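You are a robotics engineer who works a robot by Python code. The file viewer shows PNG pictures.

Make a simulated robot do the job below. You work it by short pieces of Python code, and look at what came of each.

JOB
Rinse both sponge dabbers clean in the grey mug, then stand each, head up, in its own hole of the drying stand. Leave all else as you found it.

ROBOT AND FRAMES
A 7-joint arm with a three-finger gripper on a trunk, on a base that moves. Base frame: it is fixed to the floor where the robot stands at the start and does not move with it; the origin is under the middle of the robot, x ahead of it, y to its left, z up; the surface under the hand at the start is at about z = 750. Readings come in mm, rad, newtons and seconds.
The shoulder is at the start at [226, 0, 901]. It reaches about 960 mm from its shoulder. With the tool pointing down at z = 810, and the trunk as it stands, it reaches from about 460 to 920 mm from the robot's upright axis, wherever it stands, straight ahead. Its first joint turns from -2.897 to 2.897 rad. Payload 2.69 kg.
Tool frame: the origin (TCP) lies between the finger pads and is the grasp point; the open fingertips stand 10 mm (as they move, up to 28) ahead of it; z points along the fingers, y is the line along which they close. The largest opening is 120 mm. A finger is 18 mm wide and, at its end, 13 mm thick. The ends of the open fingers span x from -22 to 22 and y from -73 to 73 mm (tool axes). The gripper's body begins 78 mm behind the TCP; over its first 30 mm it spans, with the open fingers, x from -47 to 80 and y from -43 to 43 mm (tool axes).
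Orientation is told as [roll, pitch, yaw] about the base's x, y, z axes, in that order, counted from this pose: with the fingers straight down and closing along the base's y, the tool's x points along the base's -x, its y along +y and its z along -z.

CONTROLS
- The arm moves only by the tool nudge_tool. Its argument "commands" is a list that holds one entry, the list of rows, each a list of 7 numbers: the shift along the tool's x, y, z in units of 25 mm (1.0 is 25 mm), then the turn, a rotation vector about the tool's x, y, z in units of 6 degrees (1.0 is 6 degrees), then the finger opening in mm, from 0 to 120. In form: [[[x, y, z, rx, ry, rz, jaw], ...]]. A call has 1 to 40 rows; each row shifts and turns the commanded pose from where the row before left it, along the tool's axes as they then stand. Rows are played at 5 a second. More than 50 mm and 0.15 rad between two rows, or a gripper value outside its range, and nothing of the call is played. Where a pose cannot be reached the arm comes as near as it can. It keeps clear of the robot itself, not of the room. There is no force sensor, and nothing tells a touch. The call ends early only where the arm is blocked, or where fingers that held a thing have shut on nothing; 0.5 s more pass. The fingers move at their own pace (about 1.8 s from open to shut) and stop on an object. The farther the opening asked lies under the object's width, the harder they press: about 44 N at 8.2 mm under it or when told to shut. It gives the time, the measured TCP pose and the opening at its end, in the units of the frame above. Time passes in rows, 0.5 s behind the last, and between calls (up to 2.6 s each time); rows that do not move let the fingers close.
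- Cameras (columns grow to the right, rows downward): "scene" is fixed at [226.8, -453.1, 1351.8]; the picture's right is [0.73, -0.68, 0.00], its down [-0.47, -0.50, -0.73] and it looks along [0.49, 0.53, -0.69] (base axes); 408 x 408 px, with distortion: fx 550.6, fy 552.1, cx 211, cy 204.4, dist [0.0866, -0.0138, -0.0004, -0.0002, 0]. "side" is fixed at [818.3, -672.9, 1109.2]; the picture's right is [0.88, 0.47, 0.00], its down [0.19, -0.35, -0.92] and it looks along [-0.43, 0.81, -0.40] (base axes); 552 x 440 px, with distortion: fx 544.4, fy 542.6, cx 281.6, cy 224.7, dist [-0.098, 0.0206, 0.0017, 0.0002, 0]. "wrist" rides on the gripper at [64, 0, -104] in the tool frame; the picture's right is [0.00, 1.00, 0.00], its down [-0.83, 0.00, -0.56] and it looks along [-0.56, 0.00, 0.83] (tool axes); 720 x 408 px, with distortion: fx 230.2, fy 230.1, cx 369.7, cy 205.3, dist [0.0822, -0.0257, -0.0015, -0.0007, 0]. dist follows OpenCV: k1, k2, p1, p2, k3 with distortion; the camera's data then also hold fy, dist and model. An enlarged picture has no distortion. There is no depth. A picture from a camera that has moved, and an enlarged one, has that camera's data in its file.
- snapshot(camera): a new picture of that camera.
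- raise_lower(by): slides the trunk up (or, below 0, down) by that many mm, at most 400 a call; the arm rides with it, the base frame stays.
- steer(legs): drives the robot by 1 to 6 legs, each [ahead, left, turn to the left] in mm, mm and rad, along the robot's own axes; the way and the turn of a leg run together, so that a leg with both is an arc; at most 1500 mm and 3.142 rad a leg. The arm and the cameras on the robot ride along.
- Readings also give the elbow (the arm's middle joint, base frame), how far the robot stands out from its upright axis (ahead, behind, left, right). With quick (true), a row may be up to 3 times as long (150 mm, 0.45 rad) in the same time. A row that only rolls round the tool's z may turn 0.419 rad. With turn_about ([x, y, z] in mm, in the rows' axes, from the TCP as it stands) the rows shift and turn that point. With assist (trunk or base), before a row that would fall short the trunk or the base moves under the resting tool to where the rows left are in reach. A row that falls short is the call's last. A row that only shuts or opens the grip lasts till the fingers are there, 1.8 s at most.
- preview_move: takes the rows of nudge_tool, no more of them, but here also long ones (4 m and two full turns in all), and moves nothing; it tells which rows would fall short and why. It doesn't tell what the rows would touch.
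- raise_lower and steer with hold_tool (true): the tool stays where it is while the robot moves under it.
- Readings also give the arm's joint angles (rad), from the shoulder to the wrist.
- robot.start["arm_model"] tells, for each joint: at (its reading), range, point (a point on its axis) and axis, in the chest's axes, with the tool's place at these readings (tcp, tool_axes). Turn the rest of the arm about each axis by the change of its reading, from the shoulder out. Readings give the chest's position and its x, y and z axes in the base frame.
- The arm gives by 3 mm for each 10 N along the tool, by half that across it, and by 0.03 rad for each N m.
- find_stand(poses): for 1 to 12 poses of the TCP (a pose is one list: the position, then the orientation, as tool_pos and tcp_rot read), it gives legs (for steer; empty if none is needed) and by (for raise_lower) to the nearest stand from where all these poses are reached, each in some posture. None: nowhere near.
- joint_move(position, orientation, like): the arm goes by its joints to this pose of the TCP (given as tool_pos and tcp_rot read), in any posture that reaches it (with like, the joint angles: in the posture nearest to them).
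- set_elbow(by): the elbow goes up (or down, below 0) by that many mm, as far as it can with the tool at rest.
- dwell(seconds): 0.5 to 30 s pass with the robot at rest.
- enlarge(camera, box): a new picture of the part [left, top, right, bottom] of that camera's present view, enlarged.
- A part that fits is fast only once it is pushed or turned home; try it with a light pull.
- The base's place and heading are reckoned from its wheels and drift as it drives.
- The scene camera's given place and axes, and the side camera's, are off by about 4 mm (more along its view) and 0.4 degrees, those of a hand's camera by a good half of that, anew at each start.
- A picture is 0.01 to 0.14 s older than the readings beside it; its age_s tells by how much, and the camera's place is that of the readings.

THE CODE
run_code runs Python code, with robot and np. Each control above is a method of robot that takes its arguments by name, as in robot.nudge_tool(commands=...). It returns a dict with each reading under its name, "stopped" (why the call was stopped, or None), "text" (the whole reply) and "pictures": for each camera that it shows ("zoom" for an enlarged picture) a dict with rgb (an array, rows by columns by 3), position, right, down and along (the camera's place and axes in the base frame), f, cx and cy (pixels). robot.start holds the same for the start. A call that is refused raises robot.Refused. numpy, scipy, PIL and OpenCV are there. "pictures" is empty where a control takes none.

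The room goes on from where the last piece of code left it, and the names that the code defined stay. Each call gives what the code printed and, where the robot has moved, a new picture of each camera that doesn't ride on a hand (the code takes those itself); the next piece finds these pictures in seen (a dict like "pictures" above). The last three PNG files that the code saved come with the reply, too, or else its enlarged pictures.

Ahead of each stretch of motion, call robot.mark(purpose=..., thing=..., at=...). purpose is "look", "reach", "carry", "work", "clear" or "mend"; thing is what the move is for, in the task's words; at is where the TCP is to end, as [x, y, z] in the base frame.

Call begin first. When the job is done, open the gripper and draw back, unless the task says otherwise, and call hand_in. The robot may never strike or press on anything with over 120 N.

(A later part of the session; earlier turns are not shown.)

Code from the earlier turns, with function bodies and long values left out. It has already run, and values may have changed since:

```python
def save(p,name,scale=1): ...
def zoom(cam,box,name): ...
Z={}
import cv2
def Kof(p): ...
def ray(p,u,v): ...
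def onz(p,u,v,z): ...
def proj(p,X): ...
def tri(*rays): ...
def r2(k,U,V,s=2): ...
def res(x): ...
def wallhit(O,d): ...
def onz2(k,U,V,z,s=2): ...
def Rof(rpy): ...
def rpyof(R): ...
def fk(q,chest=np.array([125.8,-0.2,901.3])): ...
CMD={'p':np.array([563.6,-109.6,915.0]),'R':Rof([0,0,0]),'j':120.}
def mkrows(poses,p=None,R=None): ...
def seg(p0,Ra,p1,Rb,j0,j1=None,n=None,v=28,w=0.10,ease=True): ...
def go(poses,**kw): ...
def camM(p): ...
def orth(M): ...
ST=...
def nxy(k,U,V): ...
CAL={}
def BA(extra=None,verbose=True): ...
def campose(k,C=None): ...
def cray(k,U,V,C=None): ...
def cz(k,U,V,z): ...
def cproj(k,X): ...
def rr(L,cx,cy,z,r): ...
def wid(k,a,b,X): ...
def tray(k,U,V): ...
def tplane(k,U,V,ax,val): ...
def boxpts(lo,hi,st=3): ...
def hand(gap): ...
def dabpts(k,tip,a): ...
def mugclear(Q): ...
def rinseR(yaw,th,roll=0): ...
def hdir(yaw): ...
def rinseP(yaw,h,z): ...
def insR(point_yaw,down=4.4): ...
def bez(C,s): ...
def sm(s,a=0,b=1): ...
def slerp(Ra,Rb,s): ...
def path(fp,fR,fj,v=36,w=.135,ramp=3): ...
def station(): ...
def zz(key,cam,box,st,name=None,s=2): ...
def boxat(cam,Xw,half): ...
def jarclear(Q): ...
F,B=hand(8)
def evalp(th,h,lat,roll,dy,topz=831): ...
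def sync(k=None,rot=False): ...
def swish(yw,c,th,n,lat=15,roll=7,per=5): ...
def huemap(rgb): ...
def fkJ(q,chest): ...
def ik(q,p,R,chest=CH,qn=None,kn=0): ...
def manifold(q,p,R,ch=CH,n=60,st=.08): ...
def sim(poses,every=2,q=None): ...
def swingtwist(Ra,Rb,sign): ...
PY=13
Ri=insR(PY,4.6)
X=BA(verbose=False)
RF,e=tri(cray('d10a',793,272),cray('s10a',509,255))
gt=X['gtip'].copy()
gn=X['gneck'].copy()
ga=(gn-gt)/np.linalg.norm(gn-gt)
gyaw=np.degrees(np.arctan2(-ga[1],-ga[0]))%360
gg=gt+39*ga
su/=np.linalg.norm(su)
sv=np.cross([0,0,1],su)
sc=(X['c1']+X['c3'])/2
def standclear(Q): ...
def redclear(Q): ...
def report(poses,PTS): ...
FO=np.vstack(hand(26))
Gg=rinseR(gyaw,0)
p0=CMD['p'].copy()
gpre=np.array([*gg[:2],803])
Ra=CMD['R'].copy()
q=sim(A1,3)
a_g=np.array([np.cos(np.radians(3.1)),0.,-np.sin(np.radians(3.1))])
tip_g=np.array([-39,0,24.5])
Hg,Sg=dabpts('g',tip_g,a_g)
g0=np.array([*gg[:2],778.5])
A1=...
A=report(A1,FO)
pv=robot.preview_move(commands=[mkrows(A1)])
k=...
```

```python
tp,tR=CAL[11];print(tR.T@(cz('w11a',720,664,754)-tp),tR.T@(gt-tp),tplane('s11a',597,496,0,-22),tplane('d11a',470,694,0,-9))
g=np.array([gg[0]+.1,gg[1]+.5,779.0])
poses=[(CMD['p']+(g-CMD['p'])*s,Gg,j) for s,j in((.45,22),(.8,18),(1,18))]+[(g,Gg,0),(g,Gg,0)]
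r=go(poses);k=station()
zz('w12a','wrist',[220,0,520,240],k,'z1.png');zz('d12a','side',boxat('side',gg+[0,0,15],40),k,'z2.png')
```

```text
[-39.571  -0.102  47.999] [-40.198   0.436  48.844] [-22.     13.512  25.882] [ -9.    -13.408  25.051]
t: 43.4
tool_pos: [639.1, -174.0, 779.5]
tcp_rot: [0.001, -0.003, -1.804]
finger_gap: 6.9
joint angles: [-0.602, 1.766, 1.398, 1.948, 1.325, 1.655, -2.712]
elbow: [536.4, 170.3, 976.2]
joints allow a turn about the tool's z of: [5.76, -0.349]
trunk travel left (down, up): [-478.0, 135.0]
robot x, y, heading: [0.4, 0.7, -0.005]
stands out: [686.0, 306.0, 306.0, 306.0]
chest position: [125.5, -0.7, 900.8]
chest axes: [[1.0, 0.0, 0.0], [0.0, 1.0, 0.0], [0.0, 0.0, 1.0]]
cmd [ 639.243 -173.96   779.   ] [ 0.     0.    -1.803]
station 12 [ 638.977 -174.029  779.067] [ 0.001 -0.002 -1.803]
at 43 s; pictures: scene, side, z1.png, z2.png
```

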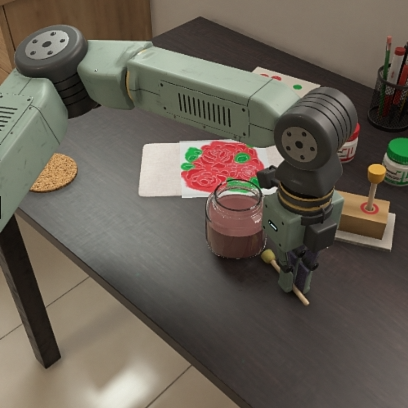

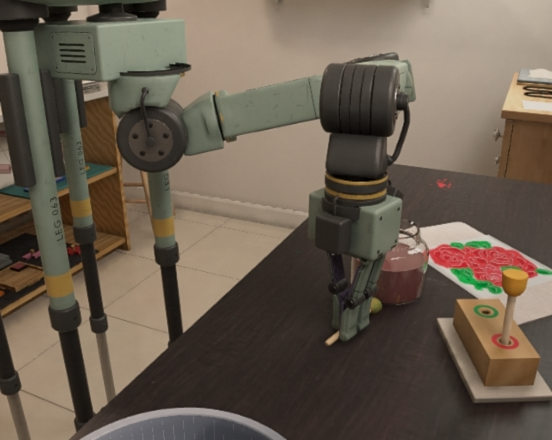

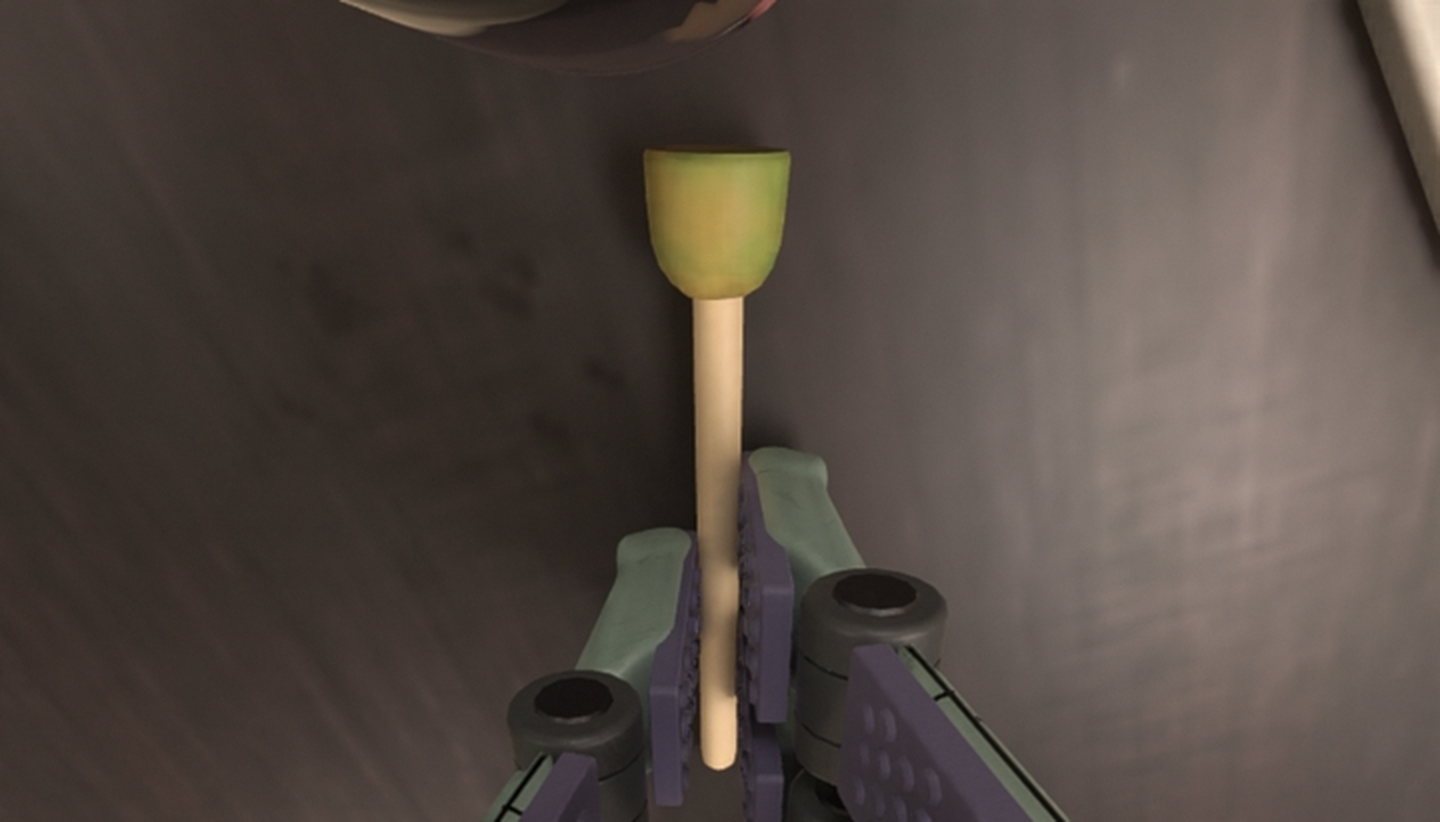

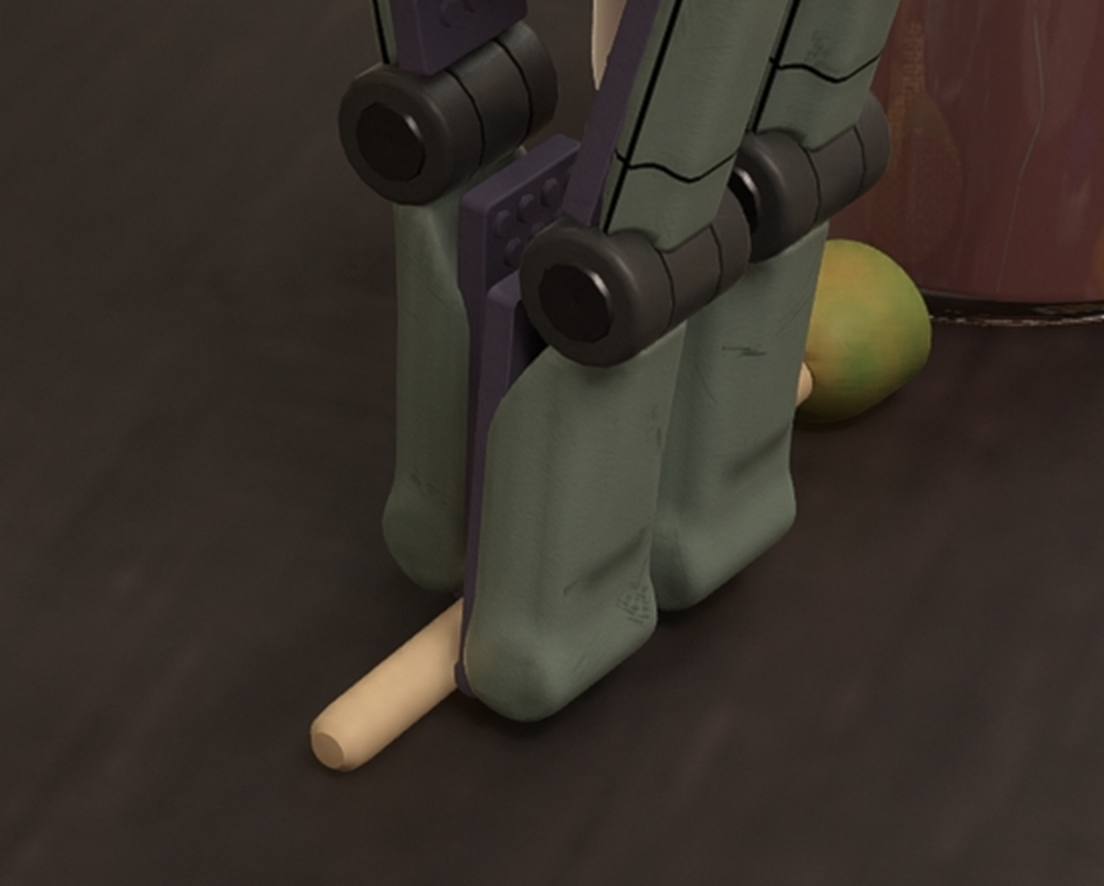

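```python
YG=256
tip_g=np.array([-39,0,25.4]);Hg,Sg=dabpts('g',tip_g,a_g);F7,B7=hand(7);ALLG=np.vstack([F7,B7,Hg,Sg])
p0=CMD['p'].copy();lowg=rinseP(YG,8,866);topg=lowg+[0,0,75]
A2=path(lambda s:bez([p0,p0+[-8,-40,150],topg+[-15,70,105],topg],s),lambda s:rinseR(gyaw+(YG-gyaw)*sm(s,.1,.9),40*sm(s,.12,.85)),lambda s:0,v=40,w=.14)
A=report(A2,ALLG);print([np.round(p) for p,R,j in A2[:3]])
robot.mark(purpose='carry',thing='green sponge dabber',at=[float(x) for x in topg])
r=go(A2[:1]);k=station()
zz('w13a','wrist',[220,0,520,240],k,'z1.png');zz('d13a','side',boxat('side',gg+[0,0,22],40),k,'z2.png')
```

```text
jar [13, 23, 42, 68, 99, 99, 99, 99, 99, 99, 99, 99, 99, 99, 99]
mug [99, 99, 99, 99, 99, 99, 99, 98, 85, 74, 54, 29, 26, 33, 37]
stand [86, 87, 97, 99, 99, 99, 99, 99, 99, 99, 99, 99, 99, 99, 99]
red [99, 99, 99, 99, 99, 99, 99, 99, 99, 99, 99, 99, 99, 99, 99]
table [12, 35, 66, 92, 99, 99, 99, 99, 99, 99, 99, 99, 99, 99, 99]
[array([ 639., -178.,  791.]), array([ 638., -187.,  814.]), array([ 639., -207.,  845.])]
t: 44.1
tool_pos: [638.0, -178.9, 790.7]
tcp_rot: [0.001, -0.001, -1.804]
finger_gap: 6.9
joint angles: [-0.59, 1.782, 1.382, 1.934, 1.304, 1.667, -2.716]
elbow: [535.1, 164.5, 982.1]
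joints allow a turn about the tool's z of: [5.76, -0.349]
trunk travel left (down, up): [-478.0, 135.0]
robot x, y, heading: [0.4, 0.7, -0.005]
stands out: [685.0, 306.0, 306.0, 306.0]
chest position: [125.5, -0.7, 900.8]
chest axes: [[1.0, 0.0, -0.0001], [0.0, 1.0, 0.0], [0.0001, 0.0, 1.0]]
cmd [ 638.719 -177.61   790.816] [ 0.     0.    -1.803]
station 13 [ 638.31  -179.31   790.538] [ 0.    -0.001 -1.803]
at 44 s; pictures: scene, side, z1.png, z2.png
```

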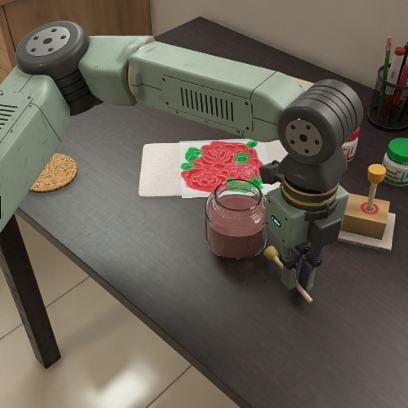

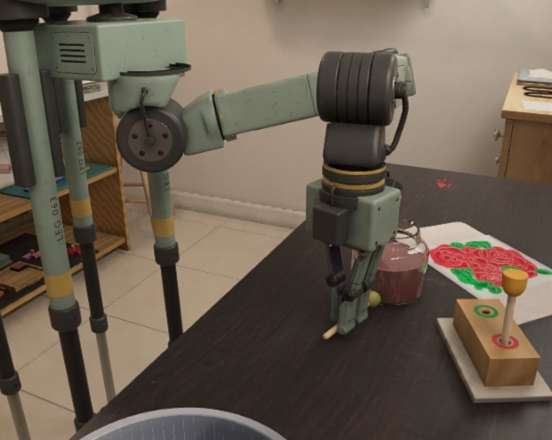

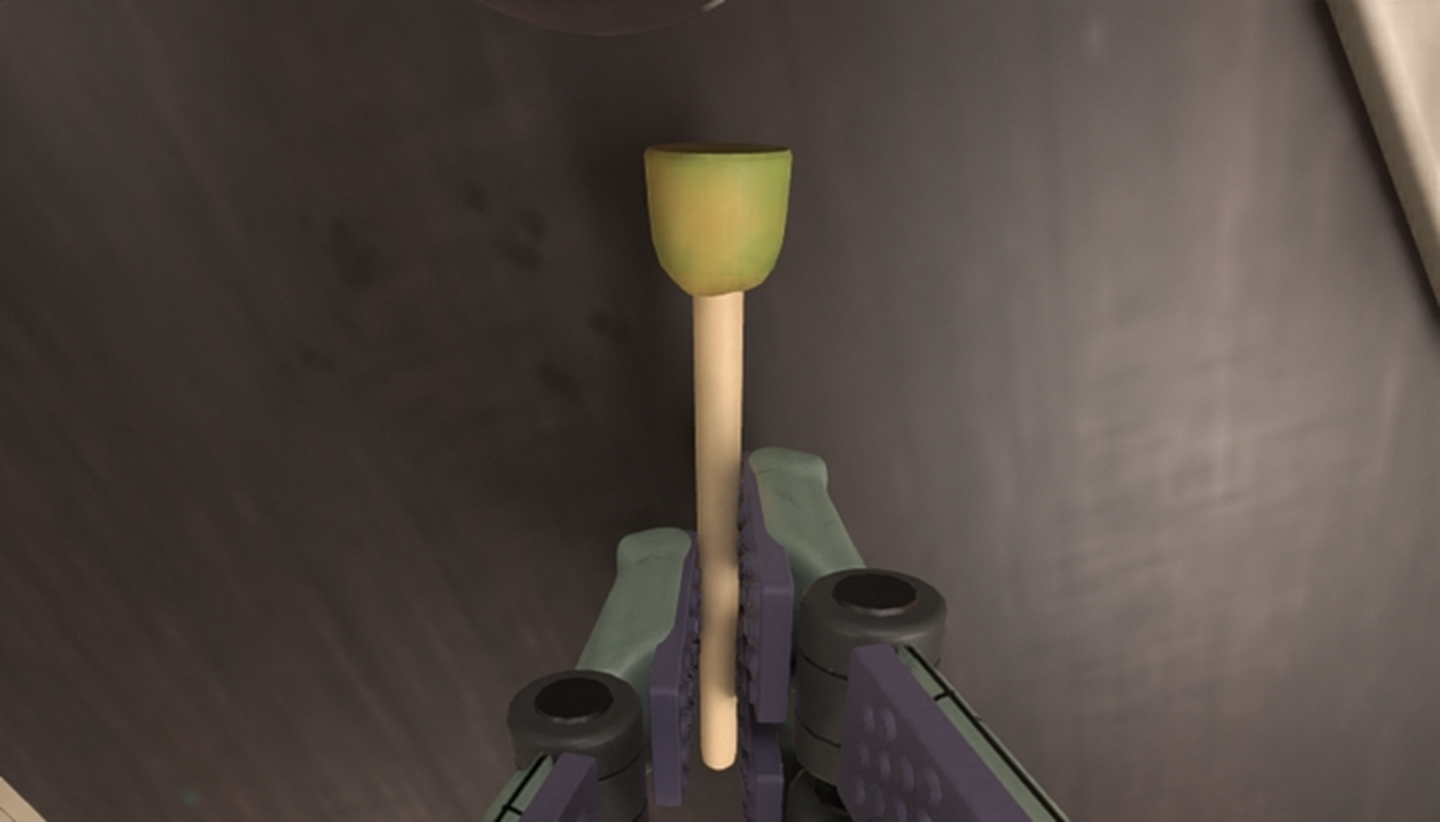

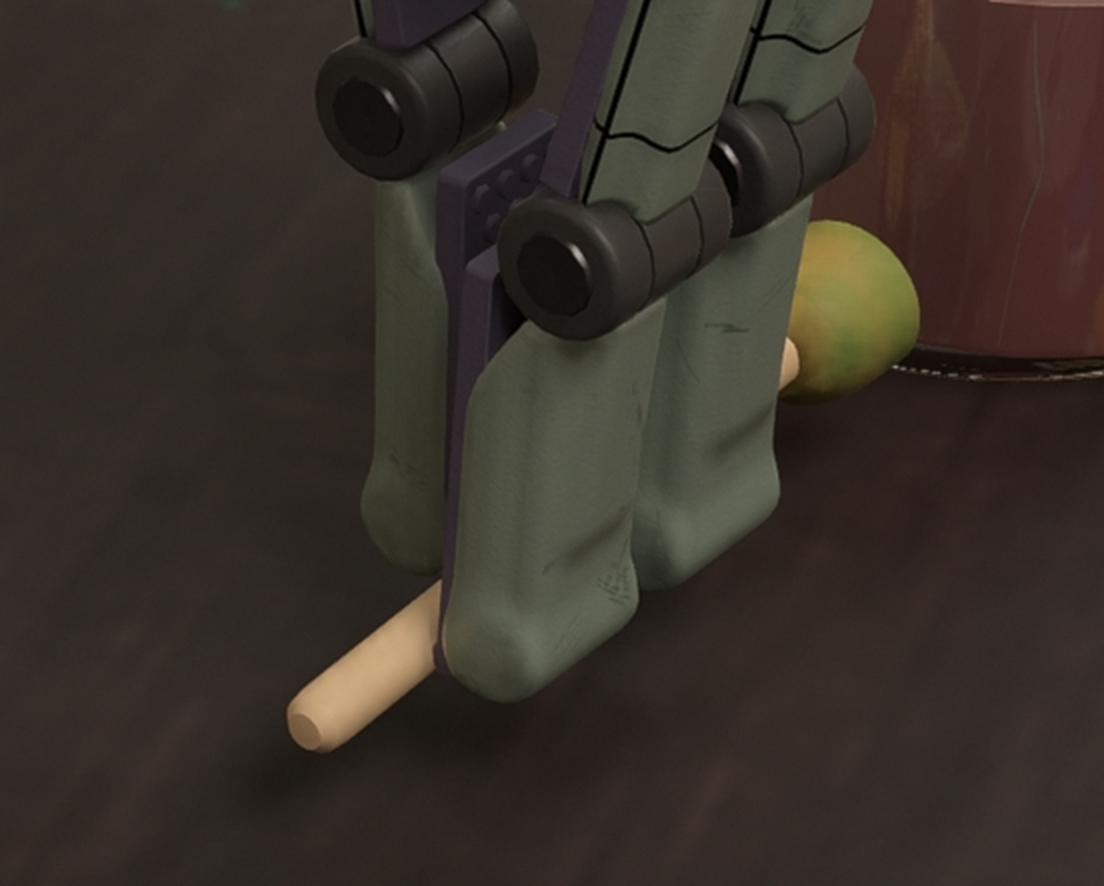

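```python
p0=CMD['p'].copy();lowg=rinseP(YG,7.5,866.5);topg=lowg+[0,0,60];Rlg=rinseR(YG,40)
def fp(s): return bez([p0,p0+[-8,-45,140],topg+[-15,70,125],topg+[0,0,45],topg],s/.8) if s<.8 else topg+(lowg-topg)*(s-.8)/.2
A2=path(fp,lambda s:rinseR(gyaw+(YG-gyaw)*sm(s,.1,.6),40*sm(s,.08,.55)),lambda s:0,v=33,w=.14,ramp=4)
A=report(A2,ALLG);print('head top',(Sg@Rlg.T)[:,2].max()+lowg[2],'finger low',(F7@Rlg.T)[:,2].min()+lowg[2])
pv=robot.preview_move(commands=[mkrows(A2+swish(YG,lowg,40,1))]);print(pv['text'])
if pv['text'].startswith('every') and A.min()>7:
    robot.mark(purpose='carry',thing='green sponge dabber, into the grey mug',at=[float(x) for x in lowg])
    r=go(A2);k=station();save(ST[k]['w'],'wrist.png',2)
    zz('w14a','wrist',[80,0,660,330],k)
```

```text
jar [16, 22, 34, 54, 78, 99, 99, 99, 99, 99, 99, 99, 99, 99, 99, 99, 99, 99, 99, 99]
mug [99, 99, 99, 99, 99, 99, 99, 99, 99, 86, 79, 68, 48, 29, 27, 33, 31, 13, 11, 10]
stand [86, 88, 92, 99, 99, 99, 99, 99, 99, 99, 99, 99, 99, 99, 99, 99, 99, 99, 99, 99]
red [99, 99, 99, 99, 99, 99, 99, 99, 99, 99, 99, 99, 99, 99, 99, 99, 99, 99, 99, 99]
table [20, 34, 55, 80, 99, 99, 99, 99, 99, 99, 99, 99, 99, 99, 99, 99, 99, 79, 63, 55]
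head top 825.8182958633533 finger low 832.0713028086071
every row is in reach
t: 48.5
tool_pos: [691.8, -555.5, 866.3]
tcp_rot: [0.005, -0.698, -1.817]
finger_gap: 6.9
joint angles: [0.185, 1.662, 1.278, 1.016, 1.257, 1.286, -2.529]
elbow: [572.7, -98.8, 942.5]
joints allow a turn about the tool's z of: [5.411, -0.524]
trunk travel left (down, up): [-478.0, 135.0]
robot x, y, heading: [0.4, 0.7, -0.005]
stands out: [782.0, 306.0, 306.0, 592.0]
chest position: [125.7, -0.8, 901.5]
chest axes: [[1.0, 0.0, -0.0001], [0.0, 1.0, 0.0], [0.0001, 0.0, 1.0]]
cmd [ 691.486 -556.077  866.5  ] [ 0.    -0.698 -1.815]
station 14 [ 691.903 -555.378  866.102] [ 0.004 -0.698 -1.817]
at 48 s; pictures: scene, side, wrist.png
```

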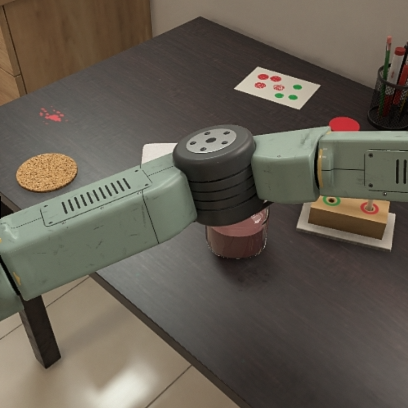

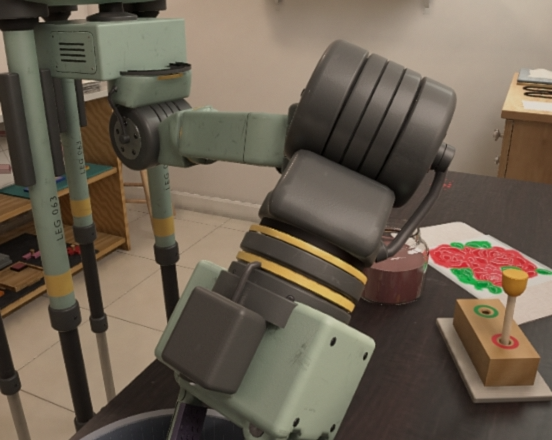

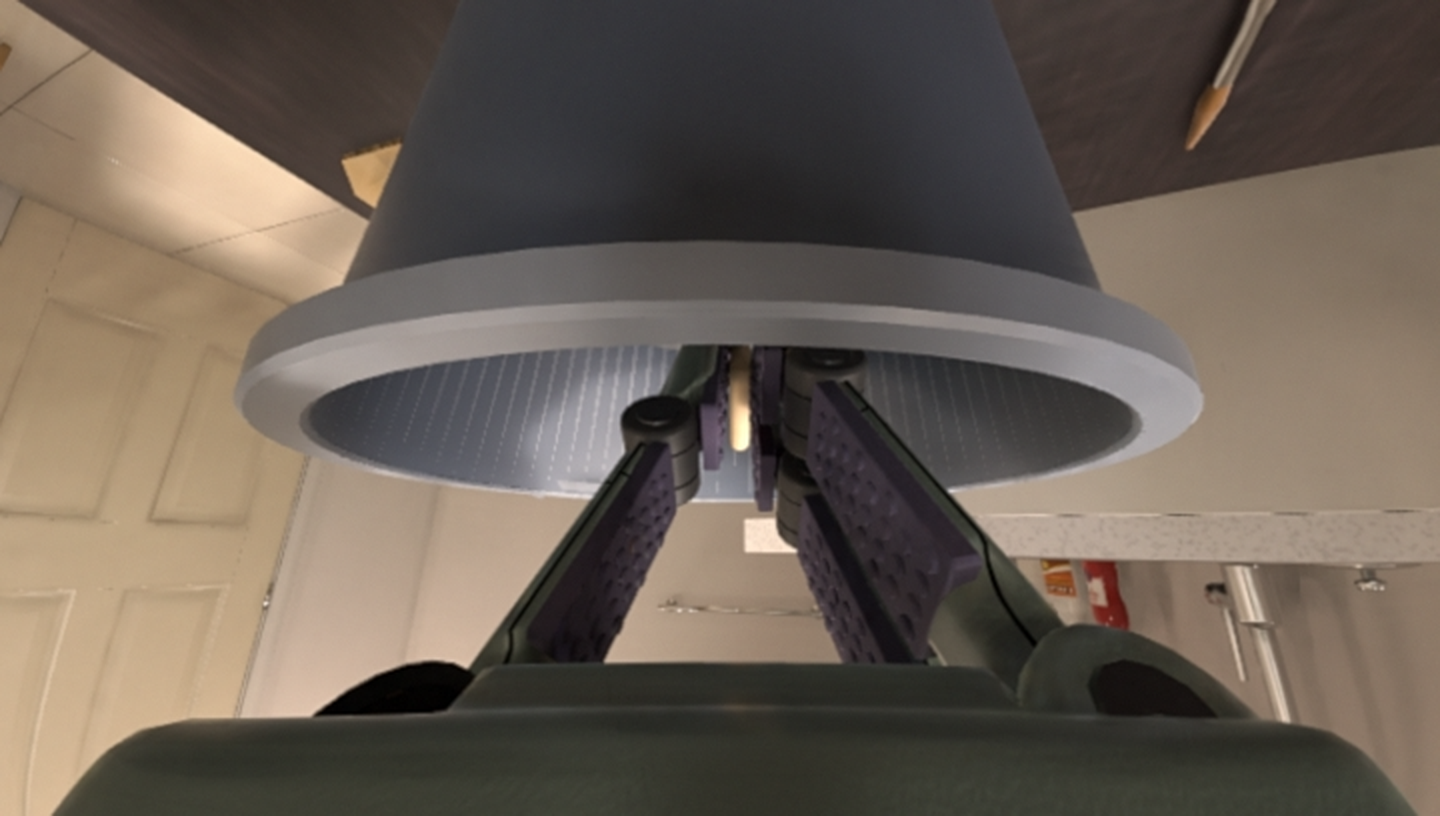

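```python
lowg=rinseP(YG,8.5,866.5)
poses=swish(YG,lowg,40,7)+seg(lowg,Rlg,lowg+[0,0,47],Rlg,0,n=4)
print(min(mugclear(ALLG@R.T+p) for p,R,j in poses))
robot.mark(purpose='work',thing='green sponge dabber, rinsed in the grey mug',at=[float(x) for x in lowg+[0,0,47]])
r=go(poses);robot.dwell(seconds=3);k=station();save(ST[k]['w'],'wrist.png',2)
zz('w15a','wrist',[300,25,440,104],k,'z1.png')
h1=huemap(Z['w15a']['rgb'])[40:345,210:510];h0=cv2.resize(huemap(Z['w13a']['rgb'])[62:157,312:407],(300,305))
im=np.hstack([h0,h1]);cv2.imwrite('hue.png',cv2.resize(cv2.applyColorMap(np.clip((im-.5)/.4*255,0,255).astype(np.uint8),cv2.COLORMAP_JET),None,fx=2,fy=2))
print(np.round(h1[50:260:30,60:250:30],2));print(np.round(h0[50:260:30,60:250:30],2))
```

```text
8.26744287767897
t: 56.7
tool_pos: [690.4, -556.0, 914.0]
tcp_rot: [0.001, -0.695, -1.82]
finger_gap: 6.9
joint angles: [0.229, 1.742, 1.258, 0.918, 1.213, 1.353, -2.517]
elbow: [562.0, -113.8, 972.7]
joints allow a turn about the tool's z of: [5.411, -0.524]
trunk travel left (down, up): [-478.0, 135.0]
robot x, y, heading: [0.4, 0.7, -0.005]
stands out: [781.0, 306.0, 306.0, 593.0]
chest position: [125.2, -0.1, 899.7]
chest axes: [[1.0, 0.0, -0.0001], [0.0, 1.0, 0.0], [0.0001, 0.0, 1.0]]
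cmd [ 691.244 -557.048  913.5  ] [ 0.    -0.698 -1.815]
station 15 [ 690.034 -557.034  913.037] [ 0.001 -0.696 -1.82 ]
[[0.3  0.24 0.25 0.33 0.37 0.38 0.35]
 [0.61 0.6  0.59 0.59 0.58 0.58 0.6 ]
 [0.6  0.63 0.62 0.62 0.61 0.62 0.62]
 [0.61 0.62 0.61 0.62 0.61 0.63 0.63]
 [0.6  0.62 0.62 0.62 0.61 0.62 0.62]
 [0.59 0.62 0.61 0.62 0.6  0.63 0.62]
 [0.56 0.62 0.62 0.61 0.62 0.62 0.37]]
[[0.73 0.86 0.95 0.94 0.94 0.96 1.02]
 [0.72 0.85 0.89 0.85 0.91 0.95 1.05]
 [0.7  0.75 0.78 0.76 0.78 0.9  1.03]
 [0.73 0.74 0.72 0.72 0.73 0.85 0.93]
 [0.76 0.74 0.72 0.72 0.76 0.86 0.91]
 [0.83 0.81 0.75 0.75 0.82 0.98 0.98]
 [0.71 0.83 0.79 0.78 0.86 0.93 0.78]]
at 60 s; pictures: scene, side, wrist.png, z1.png, hue.png
```

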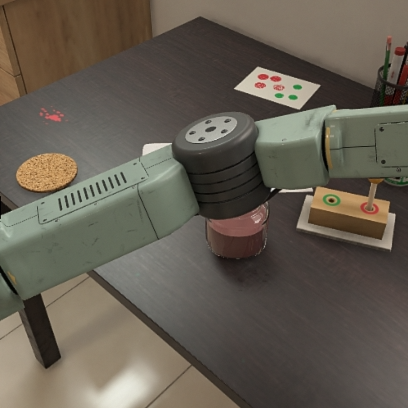

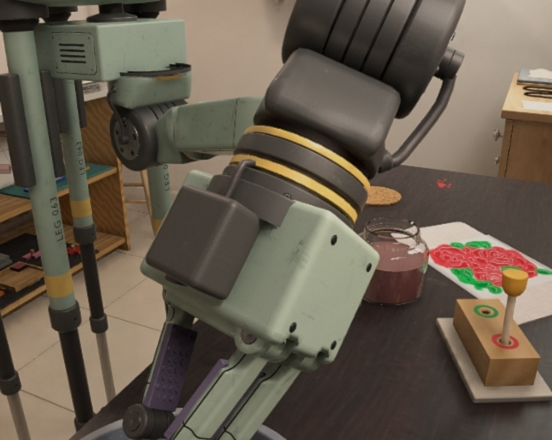

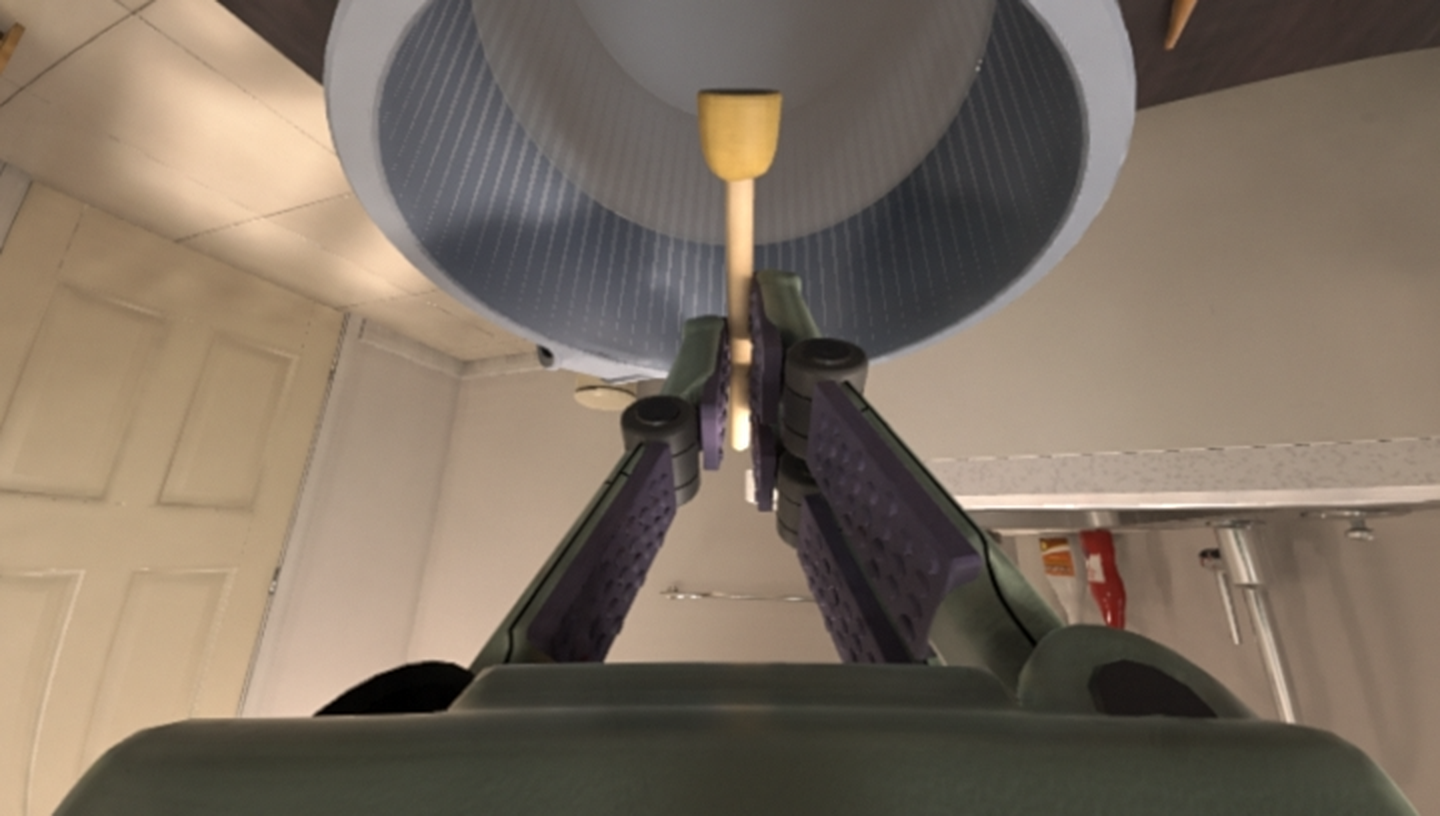

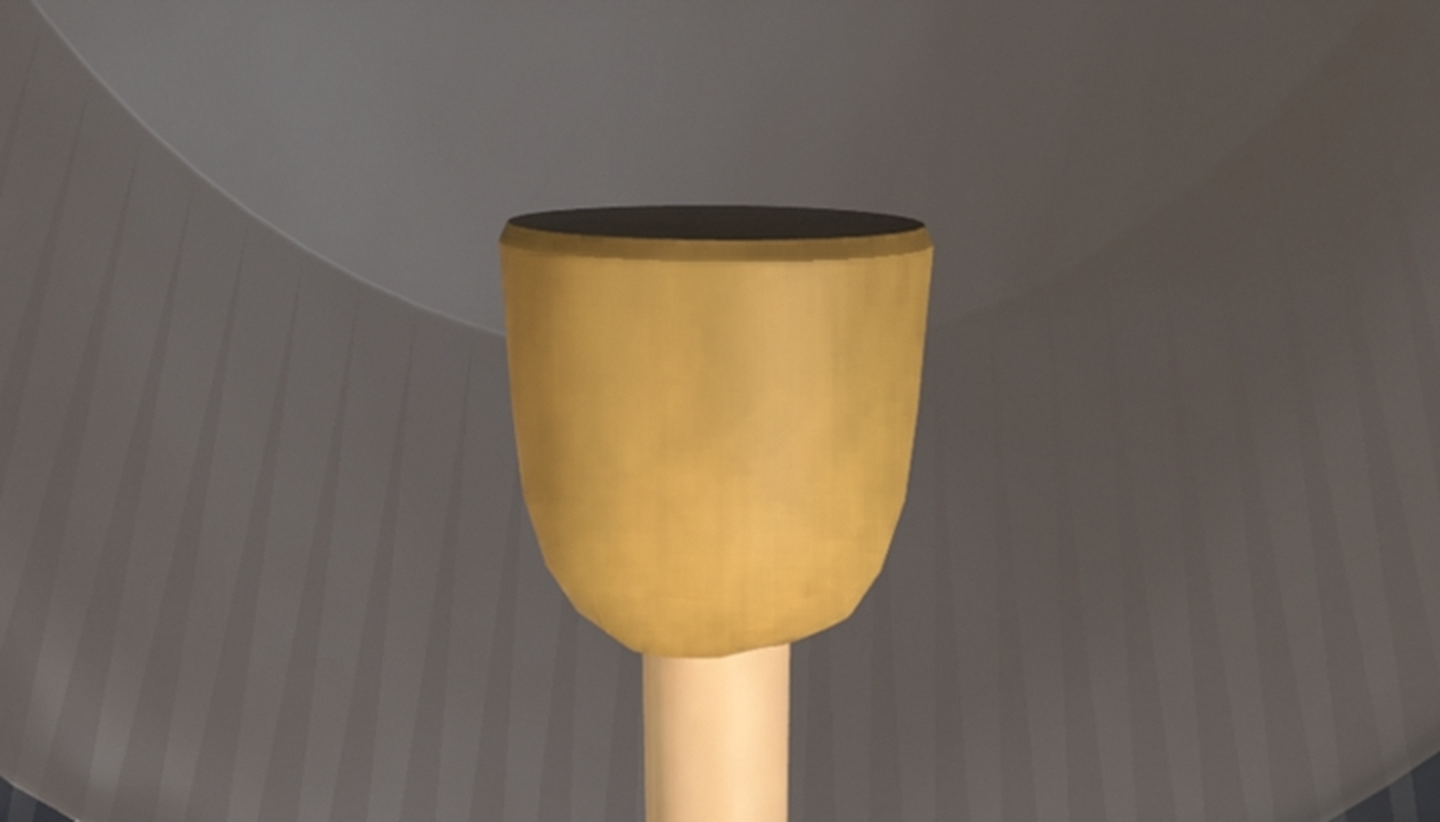

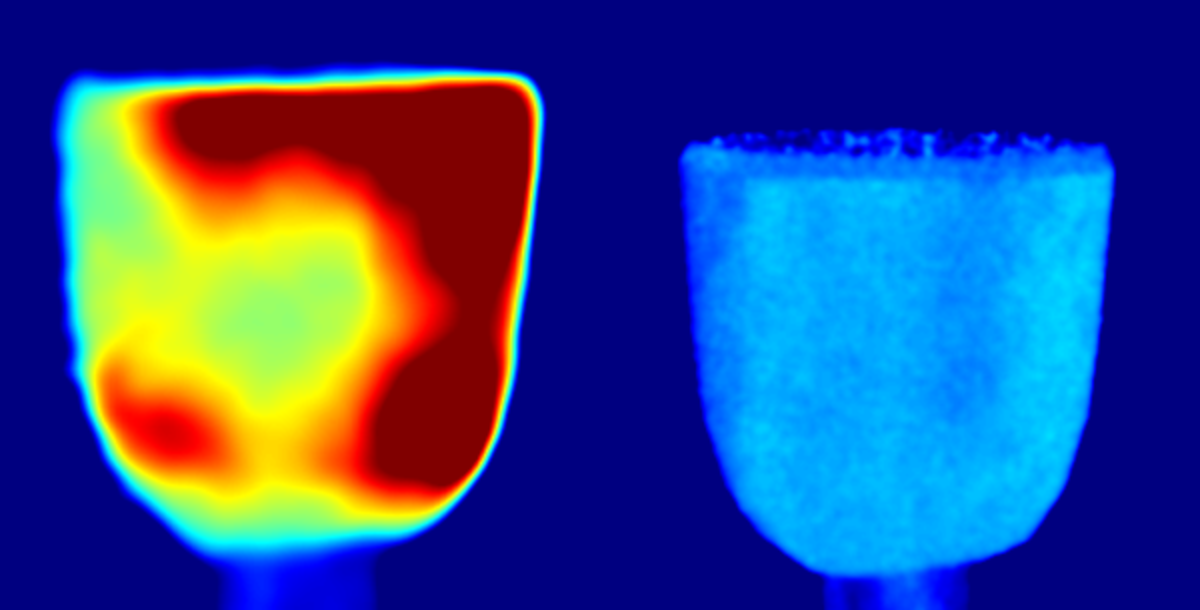

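```python
zz('w15b','wrist',[220,0,520,240],15)
print('shift in hand',cv2.phaseCorrelate(Z['w13a']['rgb'][330:400,340:380,0].astype(np.float32),Z['w15b']['rgb'][330:400,340:380,0].astype(np.float32)))
print(tri(tray('d13a',306,730),tray('w13a',718,762)))
def planG(PYg):
    Rig=insR(PYg,3.1);p0=CMD['p'].copy();hovg=X['holeG']+[0,0,9]-Rig@tip_g;Ra=CMD['R'].copy()
    poses=path(lambda s:bez([p0,p0+[0,0,130],p0+[-20,110,100],hovg+[-75,-40,170],hovg+[-20,-8,60],hovg],s),lambda s:slerp(Ra,Rig,sm(s,.12,.9)),lambda s:0,v=32,w=.125,ramp=4)
    return Rig,hovg,poses
for PYg in(18,24):
    Rig,hovg,poses=planG(PYg)
    A=report(poses+[(hovg-[0,0,24],Rig,0)],ALLG);q=sim(poses+[(hovg-[0,0,24],Rig,0)],3)
    print(robot.preview_move(commands=[mkrows(poses+[(hovg-[0,0,24],Rig,0)])])['text'])
```

```text
shift in hand ((0.044859997957242825, 0.1650600309102046), 0.4625672893391715)
(array([-38.077,  -0.227,  26.351]), [0.3, 0.3])
jar [99, 99, 99, 99, 99, 99, 99, 99, 99, 99, 99, 99, 99, 99, 99, 99, 99, 99, 99, 99, 99, 72, 36, 21, 19, 18, 18]
mug [35, 36, 36, 39, 51, 71, 90, 97, 97, 99, 99, 99, 99, 99, 99, 99, 99, 99, 99, 99, 99, 99, 99, 99, 99, 99, 99]
stand [99, 99, 99, 99, 99, 99, 99, 99, 99, 99, 99, 99, 99, 99, 99, 99, 99, 99, 99, 99, 97, 76, 52, 31, 16, 9, -15]
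red [99, 99, 99, 99, 99, 99, 99, 99, 99, 99, 99, 99, 99, 99, 99, 99, 99, 99, 91, 71, 53, 37, 25, 23, 22, 22, 22]
table [99, 99, 99, 99, 99, 99, 99, 99, 99, 99, 99, 99, 99, 99, 99, 99, 99, 99, 99, 99, 99, 99, 90, 69, 54, 47, 23]
0 [ 691. -557.  921.] [ 0.24  1.75  1.25  0.9   1.21  1.37 -2.52] 0.0 elb [ 559. -116.  976.] wr [ 728. -410. 1102.]
3 [ 688. -527.  984.] [ 0.21  1.85  1.21  0.87  1.17  1.47 -2.52] 0.0 elb [ 553. -104. 1010.] wr [ 723. -383. 1167.]
6 [ 686. -449. 1004.] [ 0.1   1.98  1.27  1.01  1.23  1.65 -2.45] 0.0 elb [ 546.  -67. 1054.] wr [ 683. -357. 1221.]
9 [ 688. -385. 1001.] [-0.    2.08  1.33  1.22  1.33  1.75 -2.35] 0.0 elb [ 535.  -34. 1083.] wr [ 635. -350. 1228.]
12 [ 693. -326.  991.] [-0.12  2.16  1.38  1.47  1.47  1.78 -2.27] 0.0 elb [ 522.    1. 1106.] wr [ 586. -342. 1201.]
15 [ 700. -270.  975.] [-0.23  2.16  1.39  1.75  1.72  1.85 -2.21] 0.0 elb [ 520.   34. 1106.] wr [ 544. -325. 1142.]
18 [ 712. -216.  951.] [-0.34  2.16  1.49  2.03  2.    1.88 -2.17] 0.0 elb [ 517.   66. 1103.] wr [ 515. -292. 1056.]
21 [ 732. -163.  909.] [-0.41  2.16  1.75  2.25  2.4   1.89 -2.19] 0.0 elb [ 516.   87. 1096.] wr [ 511. -239.  941.]
24 [ 757. -136.  848.] [-0.38  2.09  1.99  2.25  2.63  1.88 -2.26] 0.0 elb [ 533.   89. 1067.] wr [ 533. -208.  861.]
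26 [ 760. -134.  817.] [-0.35  2.04  2.07  2.23  2.68  1.9  -2.3 ] 0.0 elb [ 545.   83. 1046.] wr [ 536. -207.  830.]
every row is in reach
jar [99, 99, 99, 99, 99, 99, 99, 99, 99, 99, 99, 99, 99, 99, 99, 99, 99, 99, 99, 99, 99, 80, 46, 33, 30, 30, 30]
mug [35, 36, 36, 39, 50, 71, 90, 97, 96, 99, 99, 99, 99, 99, 99, 99, 99, 99, 99, 99, 99, 99, 99, 99, 99, 99, 99]
stand [99, 99, 99, 99, 99, 99, 99, 99, 99, 99, 99, 99, 99, 99, 99, 99, 99, 99, 99, 99, 97, 75, 51, 31, 16, 9, -15]
red [99, 99, 99, 99, 99, 99, 99, 99, 99, 99, 99, 99, 99, 99, 99, 99, 99, 99, 90, 71, 53, 36, 24, 22, 22, 22, 23]
table [99, 99, 99, 99, 99, 99, 99, 99, 99, 99, 99, 99, 99, 99, 99, 99, 99, 99, 99, 99, 99, 99, 90, 68, 54, 47, 23]
0 [ 691. -557.  921.] [ 0.24  1.75  1.25  0.9   1.21  1.36 -2.52] 0.0 elb [ 559. -116.  976.] wr [ 728. -410. 1102.]
3 [ 688. -528.  983.] [ 0.21  1.85  1.21  0.87  1.17  1.47 -2.52] 0.0 elb [ 553. -105. 1010.] wr [ 723. -384. 1166.]
6 [ 686. -450. 1004.] [ 0.12  1.99  1.27  0.99  1.23  1.66 -2.46] 0.0 elb [ 544.  -72. 1054.] wr [ 686. -360. 1222.]
9 [ 688. -386. 1001.] [ 0.03  2.09  1.35  1.17  1.33  1.77 -2.36] 0.0 elb [ 534.  -43. 1084.] wr [ 640. -356. 1230.]
12 [ 693. -327.  991.] [-0.08  2.16  1.41  1.41  1.46  1.83 -2.29] 0.0 elb [ 522.  -12. 1106.] wr [ 593. -353. 1203.]
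15 [ 701. -271.  975.] [-0.18  2.16  1.43  1.69  1.7   1.91 -2.23] 0.0 elb [ 522.   18. 1105.] wr [ 552. -341. 1144.]
18 [ 713. -218.  951.] [-0.27  2.16  1.53  1.96  1.97  1.95 -2.19] 0.0 elb [ 521.   46. 1102.] wr [ 525. -313. 1057.]
21 [ 733. -165.  908.] [-0.32  2.16  1.79  2.17  2.33  1.97 -2.21] 0.0 elb [ 523.   64. 1095.] wr [ 521. -263.  940.]
24 [ 758. -138.  848.] [-0.3   2.09  2.01  2.18  2.52  1.95 -2.29] 0.0 elb [ 540.   65. 1065.] wr [ 543. -233.  861.]
26 [ 760. -137.  817.] [-0.27  2.03  2.08  2.16  2.57  1.97 -2.32] 0.0 elb [ 552.   59. 1044.] wr [ 546. -232.  830.]
every row is in reach
at 60 s; pictures: scene, side, 146_zoom.png
```

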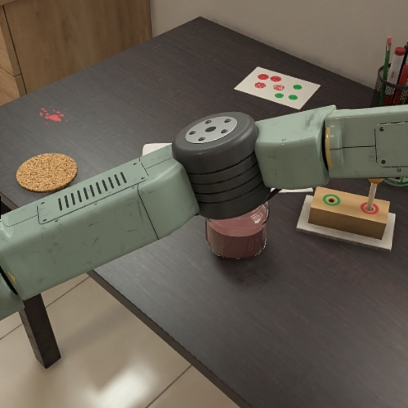

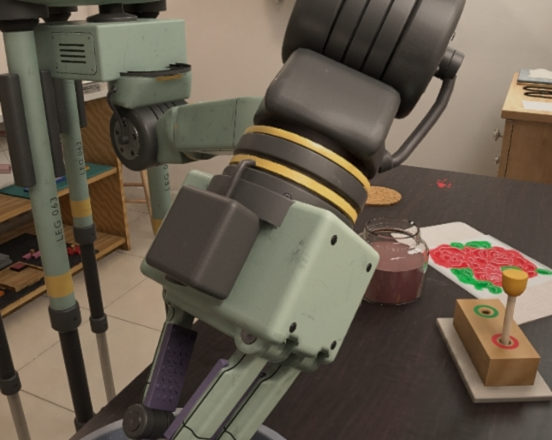

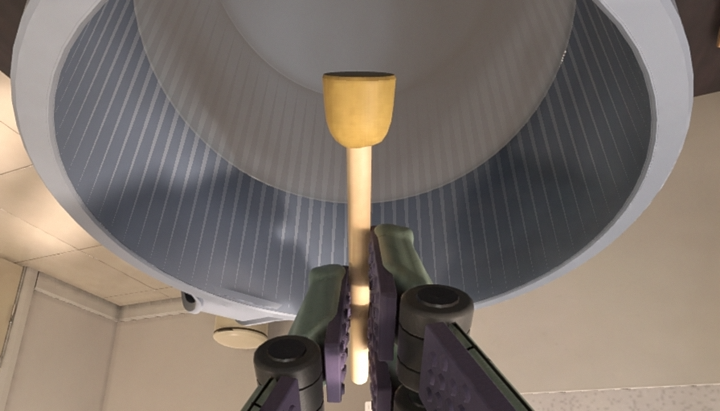

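```python
tip_g=np.array([-38.5,-.3,25.9]);Hg,Sg=dabpts('g',tip_g,a_g);ALLG=np.vstack([F7,B7,Hg,Sg])
PYg=21;Rig,hovg,poses=planG(PYg)
pv=robot.preview_move(commands=[mkrows(poses+[(hovg-[0,0,24],Rig,0)])]);print(pv['text'])
if pv['text'].startswith('every'):
    robot.mark(purpose='carry',thing='green sponge dabber, to the green hole of the drying stand',at=[float(x) for x in hovg-[0,0,23]])
    r=go(poses);k=station()
    zz('w16c','wrist',[100,110,400,320],k);zz('d16a','side',boxat('side',X['holeG']+[-10,0,55],80),k)
    zz('w16b','wrist',[310,200,430,268],k,'z1.png');zz('d16b','side',boxat('side',X['holeG']+[0,0,8],32),k,'z2.png');zz('s16a','scene',boxat('scene',X['holeG']+[0,-10,55],60),k,'z3.png')
```

```text
every row is in reach
t: 65.3
tool_pos: [762.9, -135.2, 838.8]
tcp_rot: [0.05, 1.518, -2.725]
finger_gap: 6.9
joint angles: [-0.356, 2.028, 1.99, 2.203, 2.637, 1.941, -2.239]
elbow: [547.7, 85.7, 1046.9]
joints allow a turn about the tool's z of: [5.236, -0.873]
trunk travel left (down, up): [-478.0, 135.0]
robot x, y, heading: [0.4, 0.7, -0.005]
stands out: [794.0, 306.0, 306.0, 306.0]
chest position: [125.1, -0.1, 900.2]
chest axes: [[1.0, 0.0, 0.0], [0.0, 1.0, 0.0], [0.0, 0.0, 1.0]]
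cmd [ 759.641 -136.005  840.35 ] [ 0.     1.517 -2.775]
station 16 [ 763.186 -135.813  838.795] [ 0.058  1.517 -2.717]
at 65 s; pictures: scene, side, z1.png, z2.png, z3.png
```

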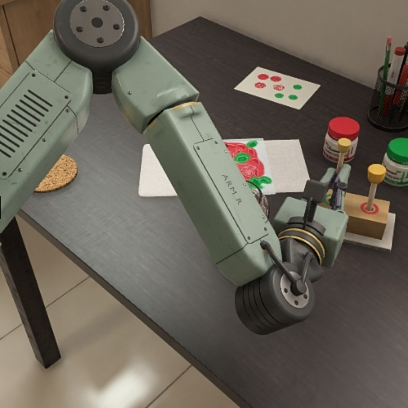

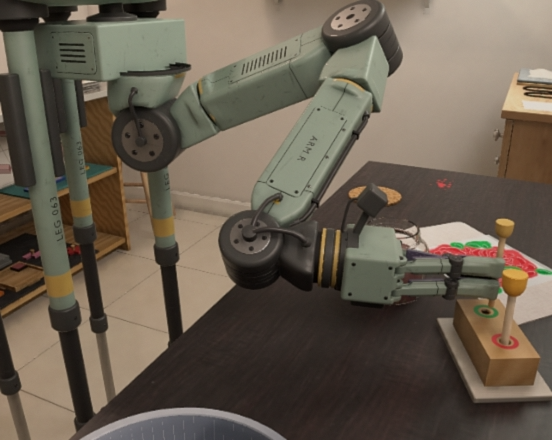

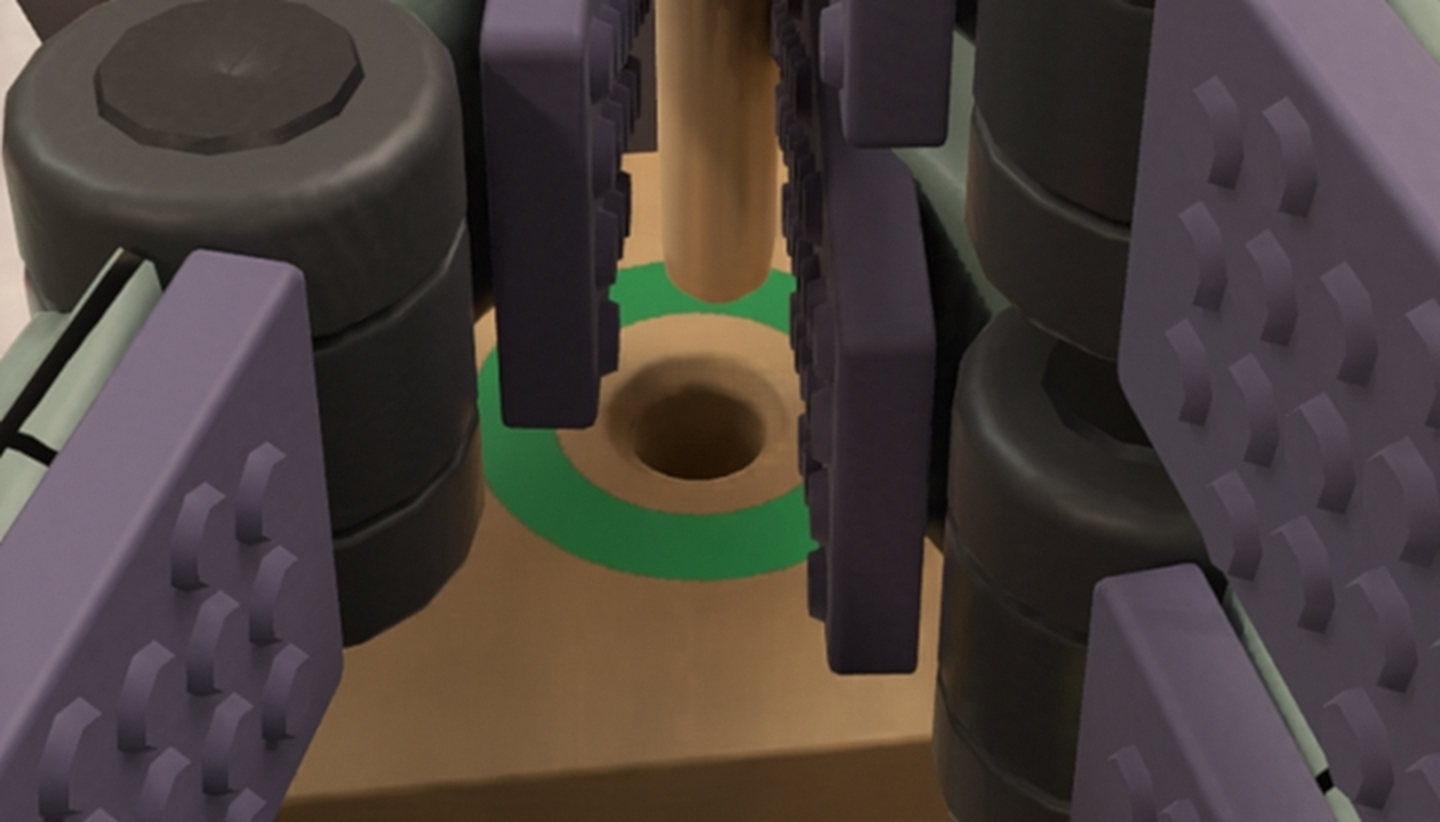

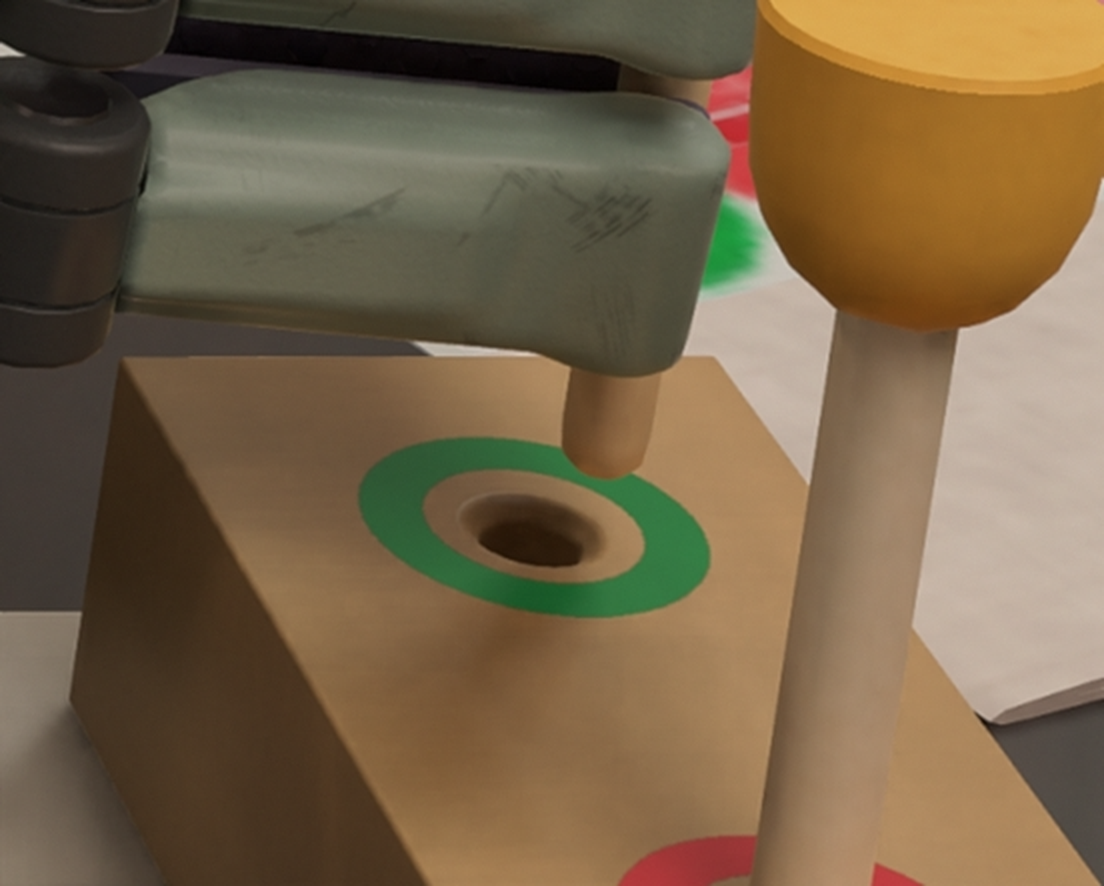

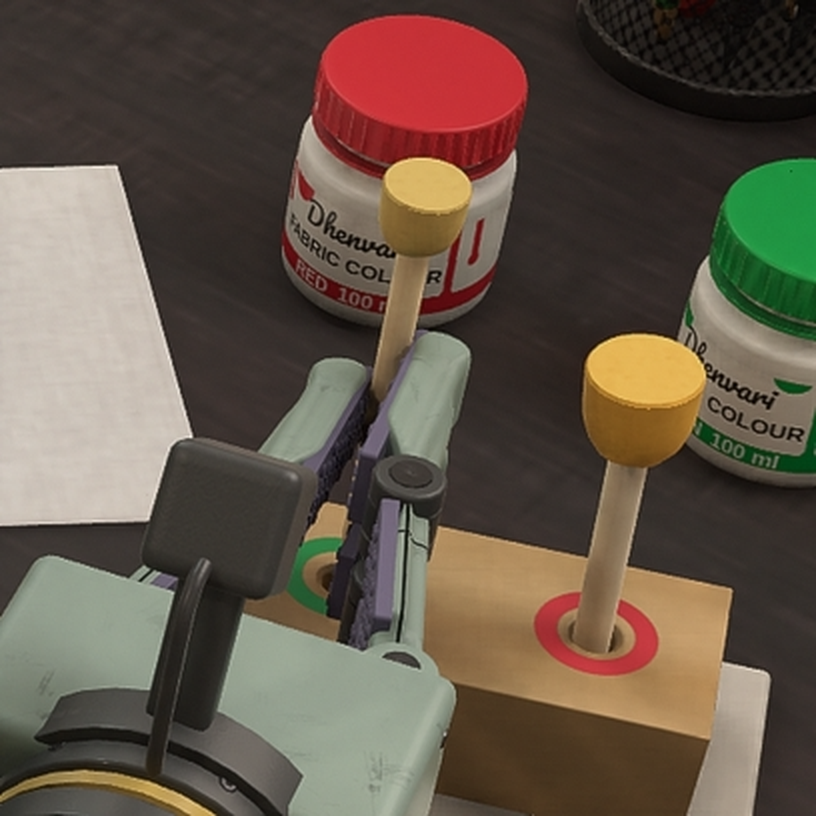

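```python
def tipoff(wk,wt,wh,dk,dt,dh,hole):
    out=[]
    for k_,t_,h_ in((wk,wt,wh),(dk,dt,dh)):
        o,d=cray(k_,*h_);e=(hole-o)-d*((hole-o)@d);o2,d2=cray(k_,*t_);out.append((o2+e,d2));print('shift',e)
    T,e=tri(*out);return T-hole,e
print(tipoff('w16b',(718,268),(697,410),'d16b',(603,454),(534,526),X['holeG']))
print(ST[16]['p']-CMD['p'],cz('s16a',427,185,X['holeG'][2]+7.5+100)-X['holeG'])
```

```text
shift [-0.488 -0.162 -0.534]
shift [ 0.103 -0.042 -0.085]
(array([4.032, 0.317, 7.658]), [0.1, 0.1])
[ 3.546  0.192 -1.555] [  1.492  -0.573 107.5  ]
at 65 s; pictures: none, as the robot has not moved
```

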